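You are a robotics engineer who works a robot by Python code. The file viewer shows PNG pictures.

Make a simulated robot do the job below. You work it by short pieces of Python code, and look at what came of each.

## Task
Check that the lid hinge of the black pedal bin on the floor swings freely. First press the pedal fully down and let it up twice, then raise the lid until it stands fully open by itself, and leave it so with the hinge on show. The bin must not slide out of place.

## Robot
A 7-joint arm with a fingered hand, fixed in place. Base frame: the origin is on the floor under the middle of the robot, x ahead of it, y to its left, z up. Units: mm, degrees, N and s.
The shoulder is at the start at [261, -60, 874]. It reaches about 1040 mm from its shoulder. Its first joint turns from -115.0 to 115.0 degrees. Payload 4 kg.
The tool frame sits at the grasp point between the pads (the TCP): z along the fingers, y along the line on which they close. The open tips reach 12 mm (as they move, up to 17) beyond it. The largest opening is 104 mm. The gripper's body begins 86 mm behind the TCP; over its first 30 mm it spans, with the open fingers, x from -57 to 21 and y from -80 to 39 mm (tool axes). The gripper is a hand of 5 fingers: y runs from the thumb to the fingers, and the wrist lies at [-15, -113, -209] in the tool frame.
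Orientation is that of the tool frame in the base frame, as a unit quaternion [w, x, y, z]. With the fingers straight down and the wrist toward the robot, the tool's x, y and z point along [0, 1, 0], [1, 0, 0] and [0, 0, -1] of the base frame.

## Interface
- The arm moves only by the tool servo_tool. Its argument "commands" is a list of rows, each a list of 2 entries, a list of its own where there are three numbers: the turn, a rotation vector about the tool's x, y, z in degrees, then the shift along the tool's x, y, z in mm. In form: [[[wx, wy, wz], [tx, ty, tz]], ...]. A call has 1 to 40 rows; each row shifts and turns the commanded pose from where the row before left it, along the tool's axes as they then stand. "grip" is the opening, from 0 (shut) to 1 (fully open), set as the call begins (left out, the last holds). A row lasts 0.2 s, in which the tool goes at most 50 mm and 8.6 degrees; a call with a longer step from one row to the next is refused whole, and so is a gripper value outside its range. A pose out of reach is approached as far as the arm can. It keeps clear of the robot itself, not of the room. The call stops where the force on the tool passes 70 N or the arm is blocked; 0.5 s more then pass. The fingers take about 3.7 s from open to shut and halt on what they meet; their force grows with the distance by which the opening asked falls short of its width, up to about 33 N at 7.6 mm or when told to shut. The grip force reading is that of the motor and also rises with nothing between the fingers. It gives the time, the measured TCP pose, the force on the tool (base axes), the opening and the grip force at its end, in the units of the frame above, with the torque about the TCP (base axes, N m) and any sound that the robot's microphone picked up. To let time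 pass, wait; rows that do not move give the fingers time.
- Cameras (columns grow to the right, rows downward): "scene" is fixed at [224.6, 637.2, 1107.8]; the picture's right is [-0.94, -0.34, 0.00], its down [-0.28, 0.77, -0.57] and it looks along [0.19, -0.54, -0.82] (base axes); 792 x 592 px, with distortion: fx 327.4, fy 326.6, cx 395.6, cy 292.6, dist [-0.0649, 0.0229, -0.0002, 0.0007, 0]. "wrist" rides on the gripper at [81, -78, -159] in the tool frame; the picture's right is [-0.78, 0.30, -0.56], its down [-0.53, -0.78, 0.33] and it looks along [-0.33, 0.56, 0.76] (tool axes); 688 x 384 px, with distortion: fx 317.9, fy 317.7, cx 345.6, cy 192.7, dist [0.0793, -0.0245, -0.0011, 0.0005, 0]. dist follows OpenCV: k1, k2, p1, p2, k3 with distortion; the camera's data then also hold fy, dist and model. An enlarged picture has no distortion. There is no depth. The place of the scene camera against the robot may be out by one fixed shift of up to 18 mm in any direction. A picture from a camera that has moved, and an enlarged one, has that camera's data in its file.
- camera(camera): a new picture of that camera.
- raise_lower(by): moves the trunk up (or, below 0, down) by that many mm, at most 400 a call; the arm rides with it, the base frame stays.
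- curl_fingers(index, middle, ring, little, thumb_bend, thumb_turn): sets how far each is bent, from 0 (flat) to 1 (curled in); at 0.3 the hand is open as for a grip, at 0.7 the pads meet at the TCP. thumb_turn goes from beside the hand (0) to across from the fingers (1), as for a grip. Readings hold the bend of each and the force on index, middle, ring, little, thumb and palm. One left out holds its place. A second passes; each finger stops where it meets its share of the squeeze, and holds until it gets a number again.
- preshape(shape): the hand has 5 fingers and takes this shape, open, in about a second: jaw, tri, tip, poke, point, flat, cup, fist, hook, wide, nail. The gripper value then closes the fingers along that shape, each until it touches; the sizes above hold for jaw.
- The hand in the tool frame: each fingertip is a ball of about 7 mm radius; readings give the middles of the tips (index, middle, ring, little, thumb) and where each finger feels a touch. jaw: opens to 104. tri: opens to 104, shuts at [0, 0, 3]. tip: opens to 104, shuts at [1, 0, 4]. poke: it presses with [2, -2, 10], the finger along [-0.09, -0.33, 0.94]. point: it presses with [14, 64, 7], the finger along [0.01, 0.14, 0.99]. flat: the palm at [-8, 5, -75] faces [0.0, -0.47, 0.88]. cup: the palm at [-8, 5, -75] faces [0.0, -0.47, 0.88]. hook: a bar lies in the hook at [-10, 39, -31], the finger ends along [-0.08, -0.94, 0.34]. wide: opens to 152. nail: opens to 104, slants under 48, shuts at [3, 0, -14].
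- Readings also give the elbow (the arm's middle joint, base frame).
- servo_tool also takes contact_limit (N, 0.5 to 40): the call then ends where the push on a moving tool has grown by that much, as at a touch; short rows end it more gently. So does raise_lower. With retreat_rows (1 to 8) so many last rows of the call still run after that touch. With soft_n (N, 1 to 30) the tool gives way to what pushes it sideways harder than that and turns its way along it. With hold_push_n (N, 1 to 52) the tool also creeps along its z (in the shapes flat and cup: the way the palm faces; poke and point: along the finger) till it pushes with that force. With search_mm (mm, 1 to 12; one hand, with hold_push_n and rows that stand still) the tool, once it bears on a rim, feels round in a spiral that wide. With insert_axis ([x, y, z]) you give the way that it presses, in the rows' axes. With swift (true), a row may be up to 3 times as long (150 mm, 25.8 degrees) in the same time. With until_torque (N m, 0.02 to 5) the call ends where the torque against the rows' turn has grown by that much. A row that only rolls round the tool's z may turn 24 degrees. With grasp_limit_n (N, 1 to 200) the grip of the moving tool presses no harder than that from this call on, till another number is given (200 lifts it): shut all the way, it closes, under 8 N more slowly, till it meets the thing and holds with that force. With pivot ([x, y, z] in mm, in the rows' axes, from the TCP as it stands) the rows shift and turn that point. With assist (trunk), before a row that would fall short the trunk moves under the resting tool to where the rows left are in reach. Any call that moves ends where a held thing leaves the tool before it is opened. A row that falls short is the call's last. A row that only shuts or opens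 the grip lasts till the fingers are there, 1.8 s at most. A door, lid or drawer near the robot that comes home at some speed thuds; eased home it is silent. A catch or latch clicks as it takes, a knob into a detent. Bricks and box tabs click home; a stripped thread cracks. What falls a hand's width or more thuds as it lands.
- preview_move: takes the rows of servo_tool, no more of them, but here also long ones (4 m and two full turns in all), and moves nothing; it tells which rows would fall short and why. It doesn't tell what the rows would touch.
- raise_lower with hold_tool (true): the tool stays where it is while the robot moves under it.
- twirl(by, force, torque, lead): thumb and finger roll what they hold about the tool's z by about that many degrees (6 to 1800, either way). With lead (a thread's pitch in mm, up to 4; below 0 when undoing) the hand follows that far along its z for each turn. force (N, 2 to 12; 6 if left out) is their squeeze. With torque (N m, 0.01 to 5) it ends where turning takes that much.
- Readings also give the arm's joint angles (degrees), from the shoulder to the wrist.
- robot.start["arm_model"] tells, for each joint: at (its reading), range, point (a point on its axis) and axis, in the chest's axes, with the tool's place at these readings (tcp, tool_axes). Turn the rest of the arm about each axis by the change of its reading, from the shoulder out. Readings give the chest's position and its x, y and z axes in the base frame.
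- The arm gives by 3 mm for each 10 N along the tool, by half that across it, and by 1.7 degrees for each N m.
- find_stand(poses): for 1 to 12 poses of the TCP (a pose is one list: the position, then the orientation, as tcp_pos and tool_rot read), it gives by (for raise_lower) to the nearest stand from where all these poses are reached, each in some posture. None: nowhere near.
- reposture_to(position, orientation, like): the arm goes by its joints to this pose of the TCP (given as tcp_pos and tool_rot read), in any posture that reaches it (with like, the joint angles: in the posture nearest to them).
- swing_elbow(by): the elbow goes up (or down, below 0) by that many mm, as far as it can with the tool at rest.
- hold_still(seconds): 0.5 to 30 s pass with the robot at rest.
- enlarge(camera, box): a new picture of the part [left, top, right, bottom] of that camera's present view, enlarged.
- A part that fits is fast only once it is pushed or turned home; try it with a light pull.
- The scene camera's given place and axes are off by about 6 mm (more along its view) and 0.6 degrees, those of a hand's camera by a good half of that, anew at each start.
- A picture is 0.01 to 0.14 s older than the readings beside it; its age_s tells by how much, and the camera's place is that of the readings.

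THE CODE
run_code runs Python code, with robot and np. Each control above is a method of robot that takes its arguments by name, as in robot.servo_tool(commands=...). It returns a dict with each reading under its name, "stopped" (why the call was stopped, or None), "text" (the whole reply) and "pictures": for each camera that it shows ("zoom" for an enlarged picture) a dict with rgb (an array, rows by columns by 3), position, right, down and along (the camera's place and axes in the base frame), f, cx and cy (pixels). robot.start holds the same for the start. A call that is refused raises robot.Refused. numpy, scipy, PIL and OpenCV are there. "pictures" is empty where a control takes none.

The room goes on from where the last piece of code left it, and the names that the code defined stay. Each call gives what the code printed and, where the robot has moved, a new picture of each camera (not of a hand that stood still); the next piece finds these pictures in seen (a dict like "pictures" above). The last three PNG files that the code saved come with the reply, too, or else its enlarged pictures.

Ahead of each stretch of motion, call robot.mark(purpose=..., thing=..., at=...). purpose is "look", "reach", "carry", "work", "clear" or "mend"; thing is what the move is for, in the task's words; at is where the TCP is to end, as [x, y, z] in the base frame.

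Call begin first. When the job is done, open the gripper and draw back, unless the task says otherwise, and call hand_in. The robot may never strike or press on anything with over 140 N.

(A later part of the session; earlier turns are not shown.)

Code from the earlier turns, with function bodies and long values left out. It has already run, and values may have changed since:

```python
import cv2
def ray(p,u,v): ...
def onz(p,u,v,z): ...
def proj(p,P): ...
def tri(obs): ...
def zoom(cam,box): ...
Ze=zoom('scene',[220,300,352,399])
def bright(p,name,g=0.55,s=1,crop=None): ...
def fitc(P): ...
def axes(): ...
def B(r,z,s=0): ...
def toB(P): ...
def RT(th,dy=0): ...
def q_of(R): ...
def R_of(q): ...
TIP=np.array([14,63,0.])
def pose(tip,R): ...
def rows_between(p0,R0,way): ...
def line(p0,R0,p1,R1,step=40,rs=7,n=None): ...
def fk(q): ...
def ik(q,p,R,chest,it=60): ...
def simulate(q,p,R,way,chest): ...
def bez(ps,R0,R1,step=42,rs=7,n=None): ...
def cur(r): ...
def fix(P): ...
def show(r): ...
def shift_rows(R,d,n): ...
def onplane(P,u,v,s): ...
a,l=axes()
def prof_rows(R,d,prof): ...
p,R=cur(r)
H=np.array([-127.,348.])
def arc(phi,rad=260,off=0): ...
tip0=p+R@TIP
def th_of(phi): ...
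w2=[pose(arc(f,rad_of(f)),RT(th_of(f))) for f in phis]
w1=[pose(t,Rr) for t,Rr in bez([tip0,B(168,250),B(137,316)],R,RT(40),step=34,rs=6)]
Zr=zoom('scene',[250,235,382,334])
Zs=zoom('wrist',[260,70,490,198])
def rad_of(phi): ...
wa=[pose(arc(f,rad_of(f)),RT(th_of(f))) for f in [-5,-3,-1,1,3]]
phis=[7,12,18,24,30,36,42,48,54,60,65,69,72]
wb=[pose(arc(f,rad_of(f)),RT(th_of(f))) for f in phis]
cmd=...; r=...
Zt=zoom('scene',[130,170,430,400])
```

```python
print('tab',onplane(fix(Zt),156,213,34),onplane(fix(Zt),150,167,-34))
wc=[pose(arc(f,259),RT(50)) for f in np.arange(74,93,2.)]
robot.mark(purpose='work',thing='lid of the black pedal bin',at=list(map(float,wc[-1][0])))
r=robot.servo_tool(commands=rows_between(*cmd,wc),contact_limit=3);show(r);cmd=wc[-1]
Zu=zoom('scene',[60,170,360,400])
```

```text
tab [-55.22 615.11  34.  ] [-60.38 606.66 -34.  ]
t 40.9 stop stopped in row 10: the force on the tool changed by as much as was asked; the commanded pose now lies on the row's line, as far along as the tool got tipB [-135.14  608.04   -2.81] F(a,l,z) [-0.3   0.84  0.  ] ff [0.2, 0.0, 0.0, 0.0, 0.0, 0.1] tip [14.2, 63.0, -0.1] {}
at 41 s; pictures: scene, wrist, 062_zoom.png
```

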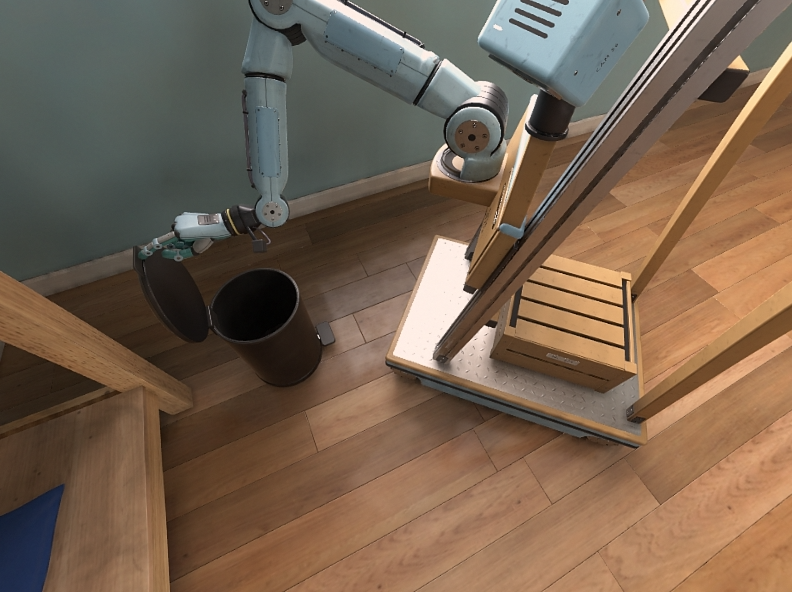

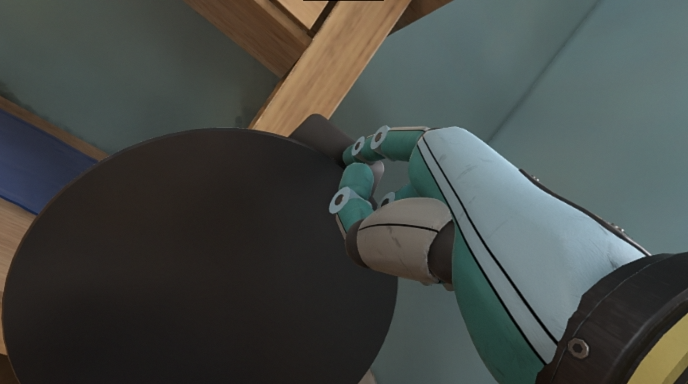

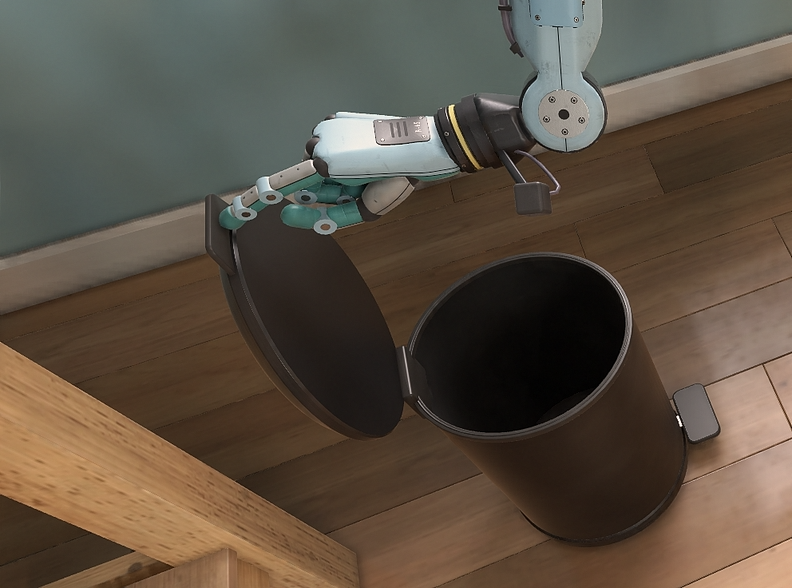

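```python
r2=robot.hold_still(seconds=0.6);show(r2);print(r2['text'])
Zv=zoom('scene',[100,215,232,314]);bright(Zv,'v.png',.6)
Zw=zoom('wrist',[280,105,410,178]);bright(Zw,'w.png',.6)
Zx=zoom('scene',[150,270,282,369]);bright(Zx,'x.png',.6)
print('tab',onplane(fix(Zu),207,250,34),onplane(fix(Zu),207,196,-34))
```

```text
t 41.5 stop None tipB [-134.45  606.77   -2.41] F(a,l,z) [0.14 0.14 0.4 ] ff [0.0, 0.1, 0.0, 0.0, 0.0, 0.1] tip [14.4, 61.6, 0.2] {}
time: 41.5
tcp_pos: [824.8, 372.7, 559.7]
tool_rot: [0.165, 0.354, 0.834, 0.389]
wrist_force: [0.0, 0.2, 0.4]
mean force: [0.09, 0.21, 0.0]
moment: [0.0, -0.02, -0.01]
opening: 96.2
gripper_force: 0.0
shape: point
bend: [0.3, 1.0, 1.0, 1.0, 0.98, 0.87]
finger forces: [0.0, 0.1, 0.0, 0.0, 0.0, 0.1]
fingertips: [[14.4, 61.6, 0.2], [-8.6, -7.2, -56.0], [-23.8, -9.8, -61.5], [-36.5, -9.0, -65.6], [17.0, 30.9, -27.1]]
joint angles: [-3.1, 61.6, 37.8, 118.2, -16.4, -70.7, -29.6]
elbow: [668.1, -14.2, 920.9]
trunk travel left (down, up): [-279.0, 631.0]
chest position: [286.7, -0.7, 744.2]
chest axes: [[1.0, 0.0, -0.0013], [0.0, 1.0, -0.0002], [0.0013, 0.0002, 1.0]]
tab [-148.49  615.56   34.  ] [-152.06  611.89  -34.  ]
at 41 s; pictures: scene, wrist, v.png, w.png, x.png
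```

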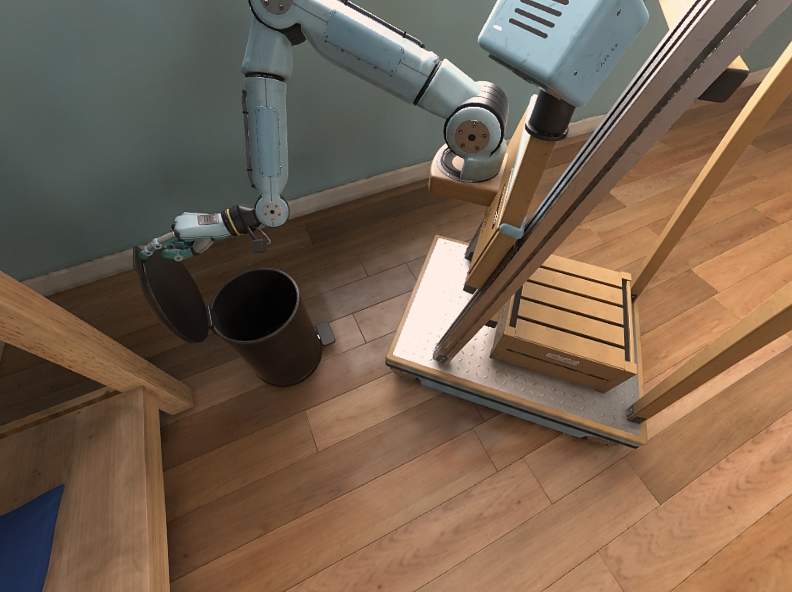

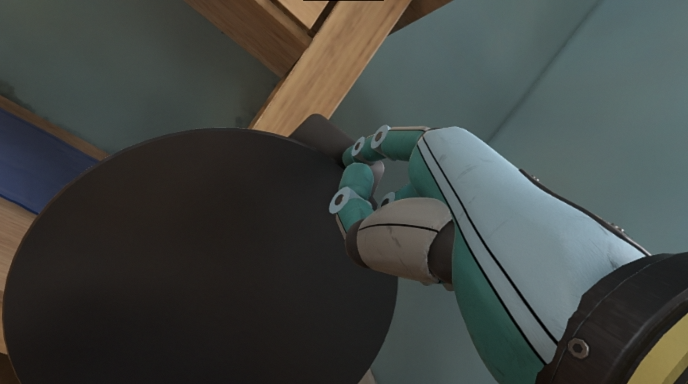

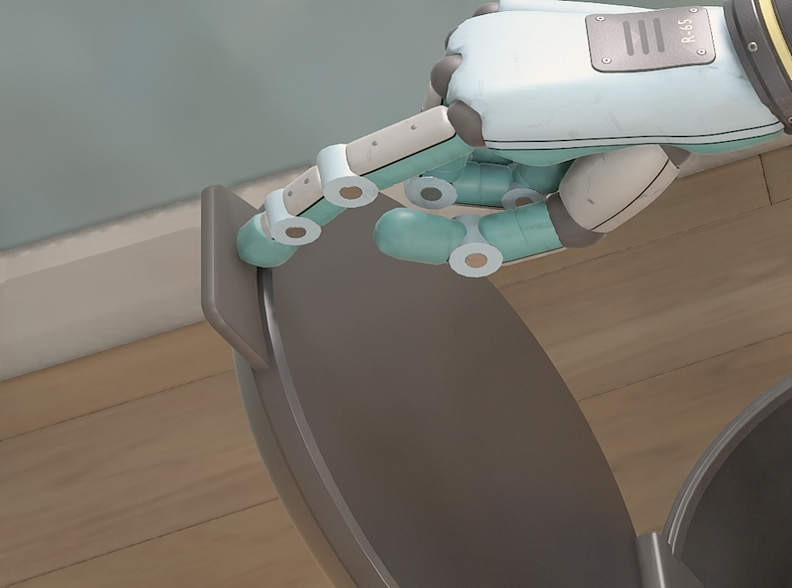

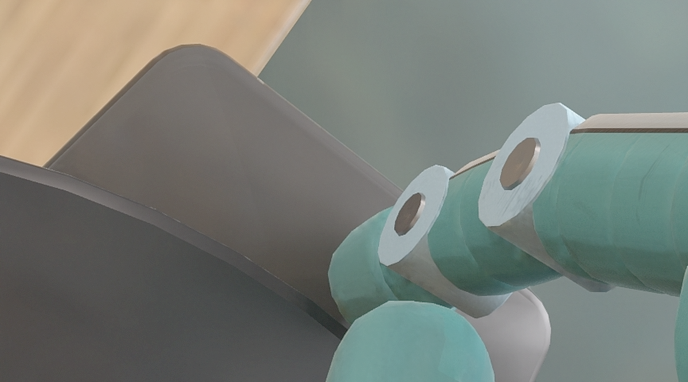

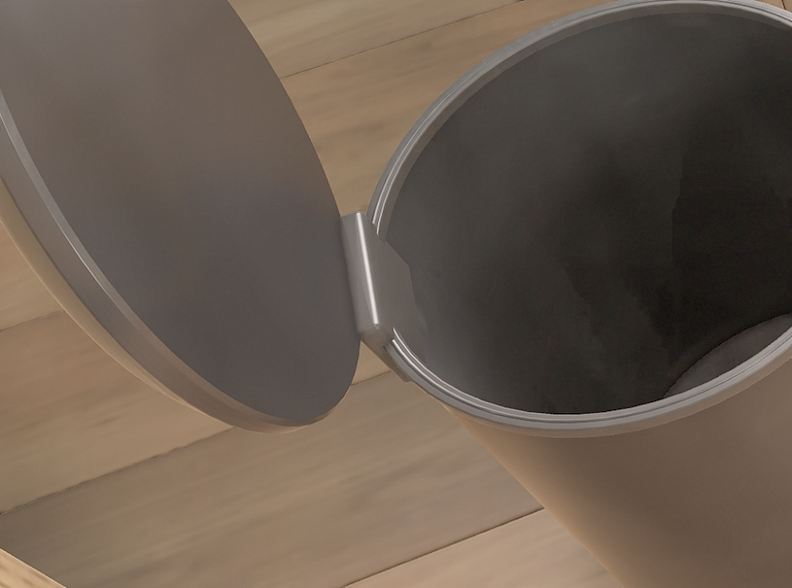

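```python
p,R=cur(r2)
robot.mark(purpose='work',thing='lid of the black pedal bin',at=list(map(float,p+a*2.5)))
r=robot.servo_tool(commands=shift_rows(R,a*2.5,2),contact_limit=5);show(r)
Zv2=zoom('scene',[100,215,232,314]);Zx2=zoom('scene',[150,270,282,369])
def off(A,Bb,box):
    g=lambda P:cv2.cvtColor(P['rgb'],cv2.COLOR_RGB2GRAY).astype(np.float32)
    l_,t_,r_,b_=box;m=25
    res=cv2.matchTemplate(g(Bb)[t_-m:b_+m,l_-m:r_+m],g(A)[t_:b_,l_:r_],cv2.TM_CCOEFF_NORMED)
    _,mx,_,loc=cv2.minMaxLoc(res);return (loc[0]-m,loc[1]-m,round(mx,2))
print('tab',off(Zv,Zv2,(175,165,232,345)),'hinge',off(Zx,Zx2,(330,190,450,400)))
bright(Zv2,'v.png',.6)
```

```text
t 42.3 stop None tipB [-133.27  605.36   -1.66] F(a,l,z) [-3.89  0.    0.2 ] ff [3.7, 0.0, 0.1, 0.0, 0.0, 0.0] tip [14.0, 60.2, 0.0] {'touch': [[10.1, 67.4, 6.1], None, None, None, None]}
tab (0, 0, 1.0) hinge (0, 0, 1.0)
at 42 s; pictures: scene, wrist, v.png
```

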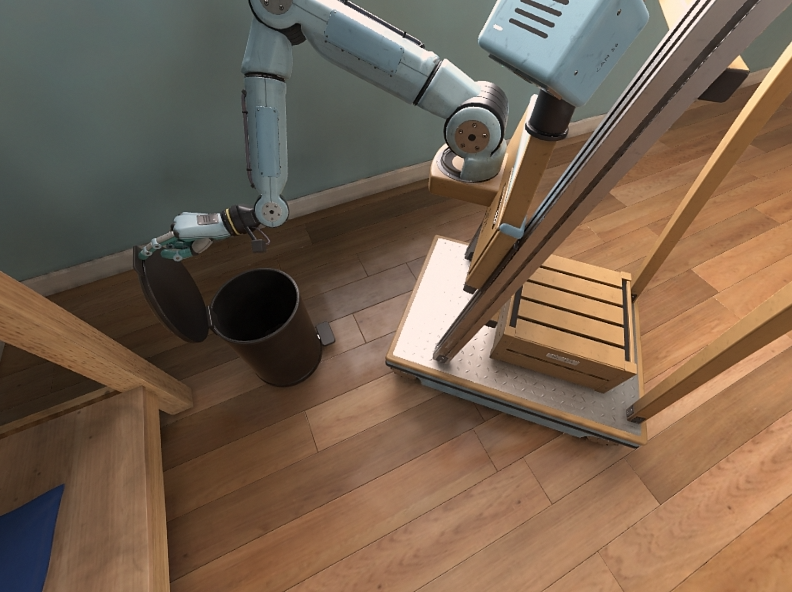

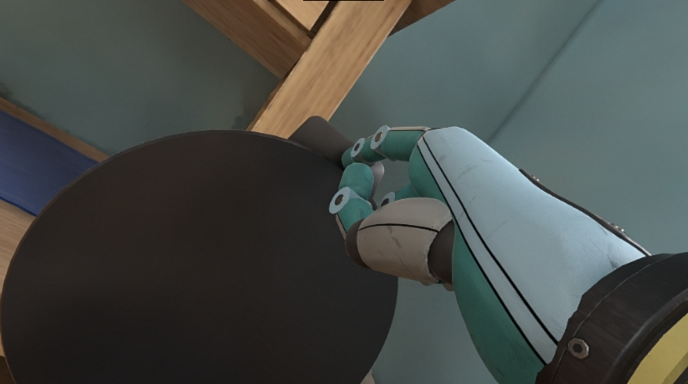

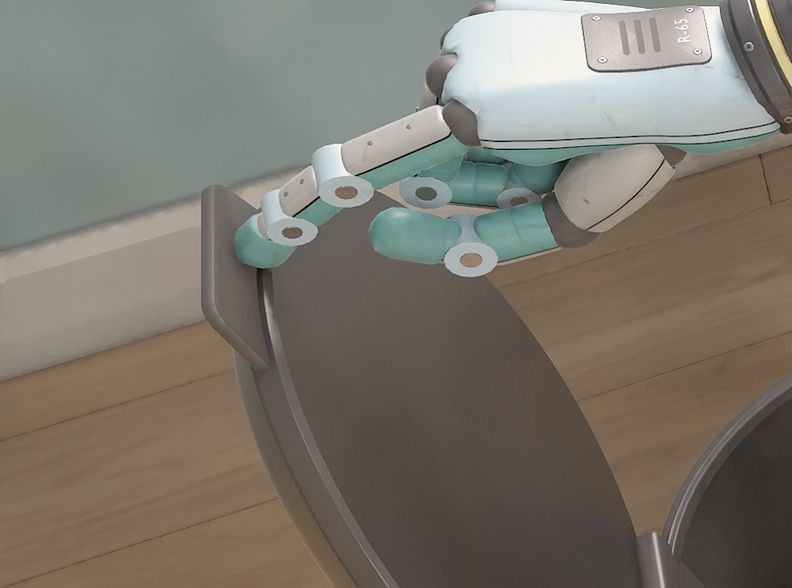

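```python
p,R=cur(r);tip0=p+R@TIP
wd=[pose(t,Rr) for t,Rr in bez([tip0,B(-20,612,0),B(30,640,-160)],R,R,step=36)]
rows=rows_between(p,R,wd)
t=robot.preview_move(commands=rows)['text'];print(t[:200])
if t.startswith('every row'):
    robot.mark(purpose='clear',thing='lid of the black pedal bin',at=list(map(float,wd[-1][0])))
    r=robot.servo_tool(commands=rows,grip=1);print(r['text'])
    Zv3=zoom('scene',[100,215,232,314]);Ze3=zoom('scene',[220,300,352,399]);Zy=zoom('scene',[60,150,400,400])
    print('tab',off(Zv,Zv3,(175,165,232,345)),'base',off(Ze,Ze3,(280,400,620,530)),'pedal',off(Ze,Ze3,(570,115,700,275)))
```

```text
every row is in reach
fingertips at the last pose, as now bent (base frame): [[835.0, 183.0, 638.0], [788.0, 106.0, 622.0], [795.0, 92.0, 624.0], [802.0, 80.0, 627.0], [804.0, 158.0, 632.0]]
time: 44.7
tcp_pos: [815.7, 146.5, 591.7]
tool_rot: [0.164, 0.355, 0.834, 0.389]
wrist_force: [0.5, 0.1, 0.9]
moment: [0.02, -0.02, -0.02]
opening: 0.0
gripper_force: 0.0
shape: point
bend: [0.29, 1.0, 1.0, 1.0, 0.98, 0.87]
finger forces: [0.0, 0.1, 0.0, 0.0, 0.1, 0.0]
fingertips: [[13.7, 62.5, -0.4], [-8.6, -7.2, -56.0], [-23.8, -9.8, -61.5], [-36.5, -9.0, -65.6], [17.0, 30.9, -27.1]]
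joint angles: [21.1, 50.3, 29.5, 134.1, -41.9, -71.9, -16.8]
elbow: [618.0, -167.6, 987.7]
joints allow a turn about the tool's z of: [360.0, -290.0]
trunk travel left (down, up): [-279.0, 631.0]
chest position: [286.7, -1.0, 744.1]
chest axes: [[1.0, -0.0001, -0.0013], [0.0001, 1.0, 0.0003], [0.0013, -0.0003, 1.0]]
tab (0, 0, 1.0) base (0, 0, 1.0) pedal (0, 0, 0.99)
at 45 s; pictures: scene, wrist, 075_zoom.png, 076_zoom.png, 077_zoom.png
```

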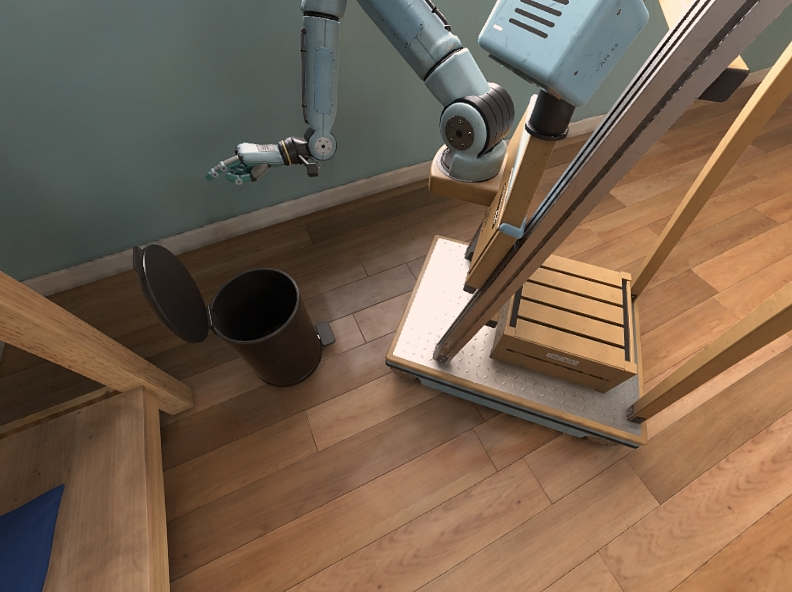

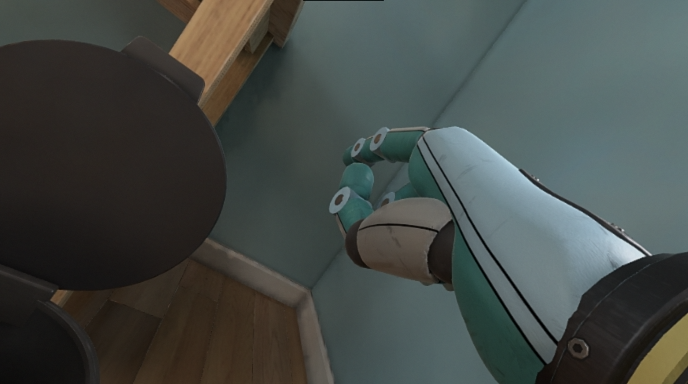

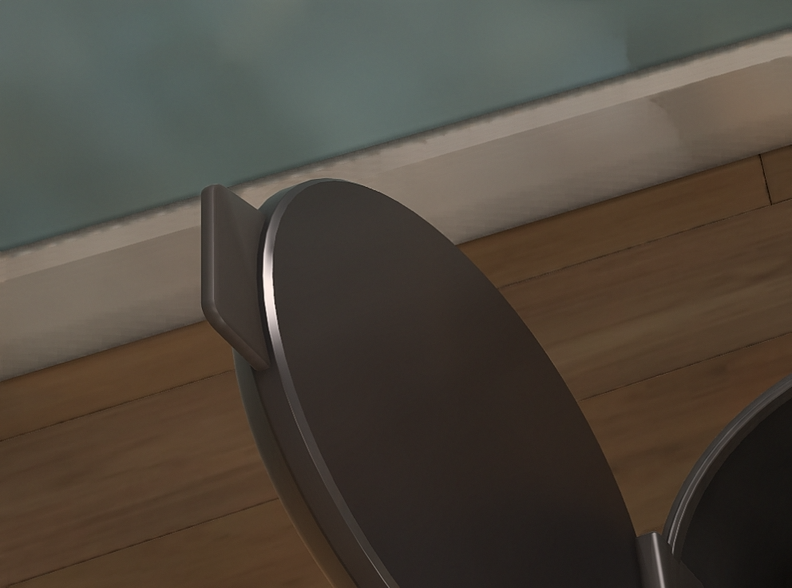

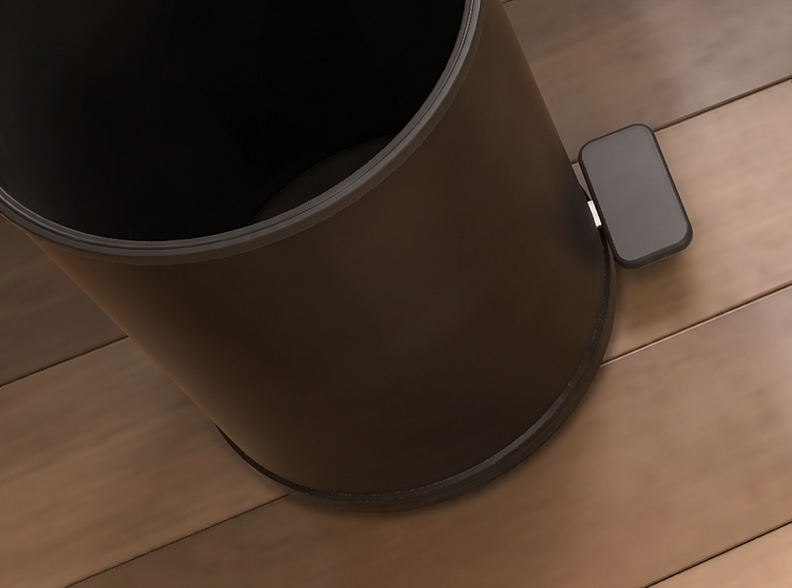

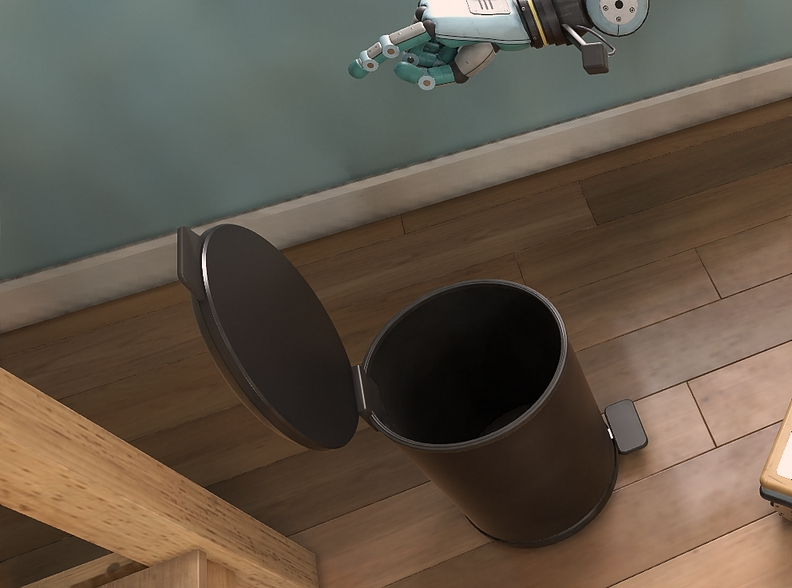

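```python
robot.mark(purpose='clear',thing='lid of the black pedal bin',at=r['tcp_pos'])
r=robot.preshape(shape='jaw');print(r['time'],r['opening'],r['bend'],r.get('heard'))
Zv4=zoom('scene',[100,215,232,314]);print('tab',off(Zv,Zv4,(175,165,232,345)))
```

```text
45.6 96.1 [0.31, 0.33, 0.37, 0.42, 0.32, 0.96] None
tab (0, 0, 1.0)
at 46 s; pictures: scene, wrist, 080_zoom.png
```

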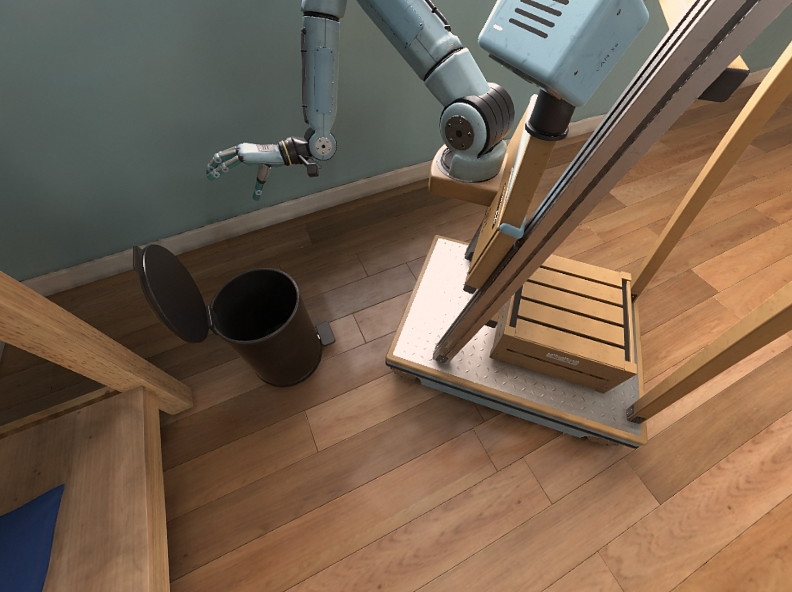

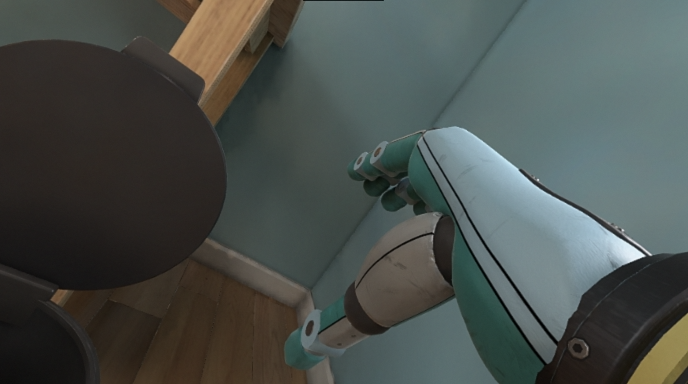

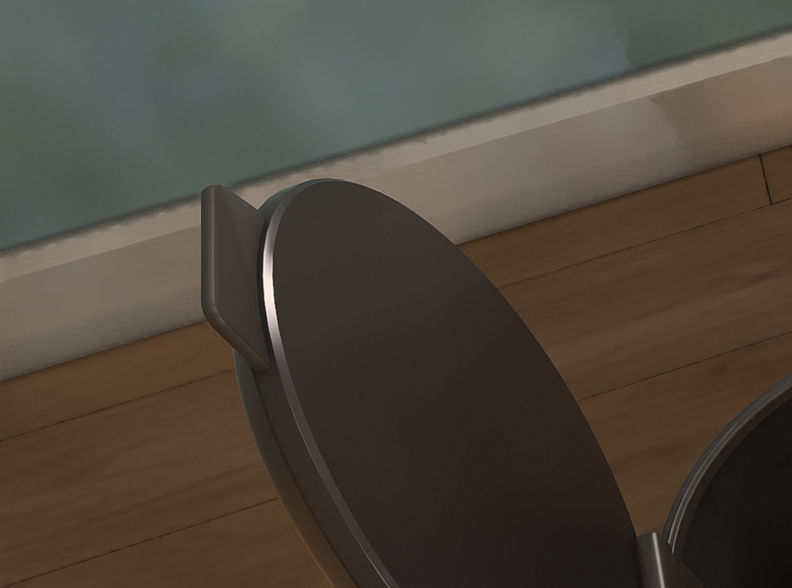

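Request:
hand_in()

```text
Handed in.
```

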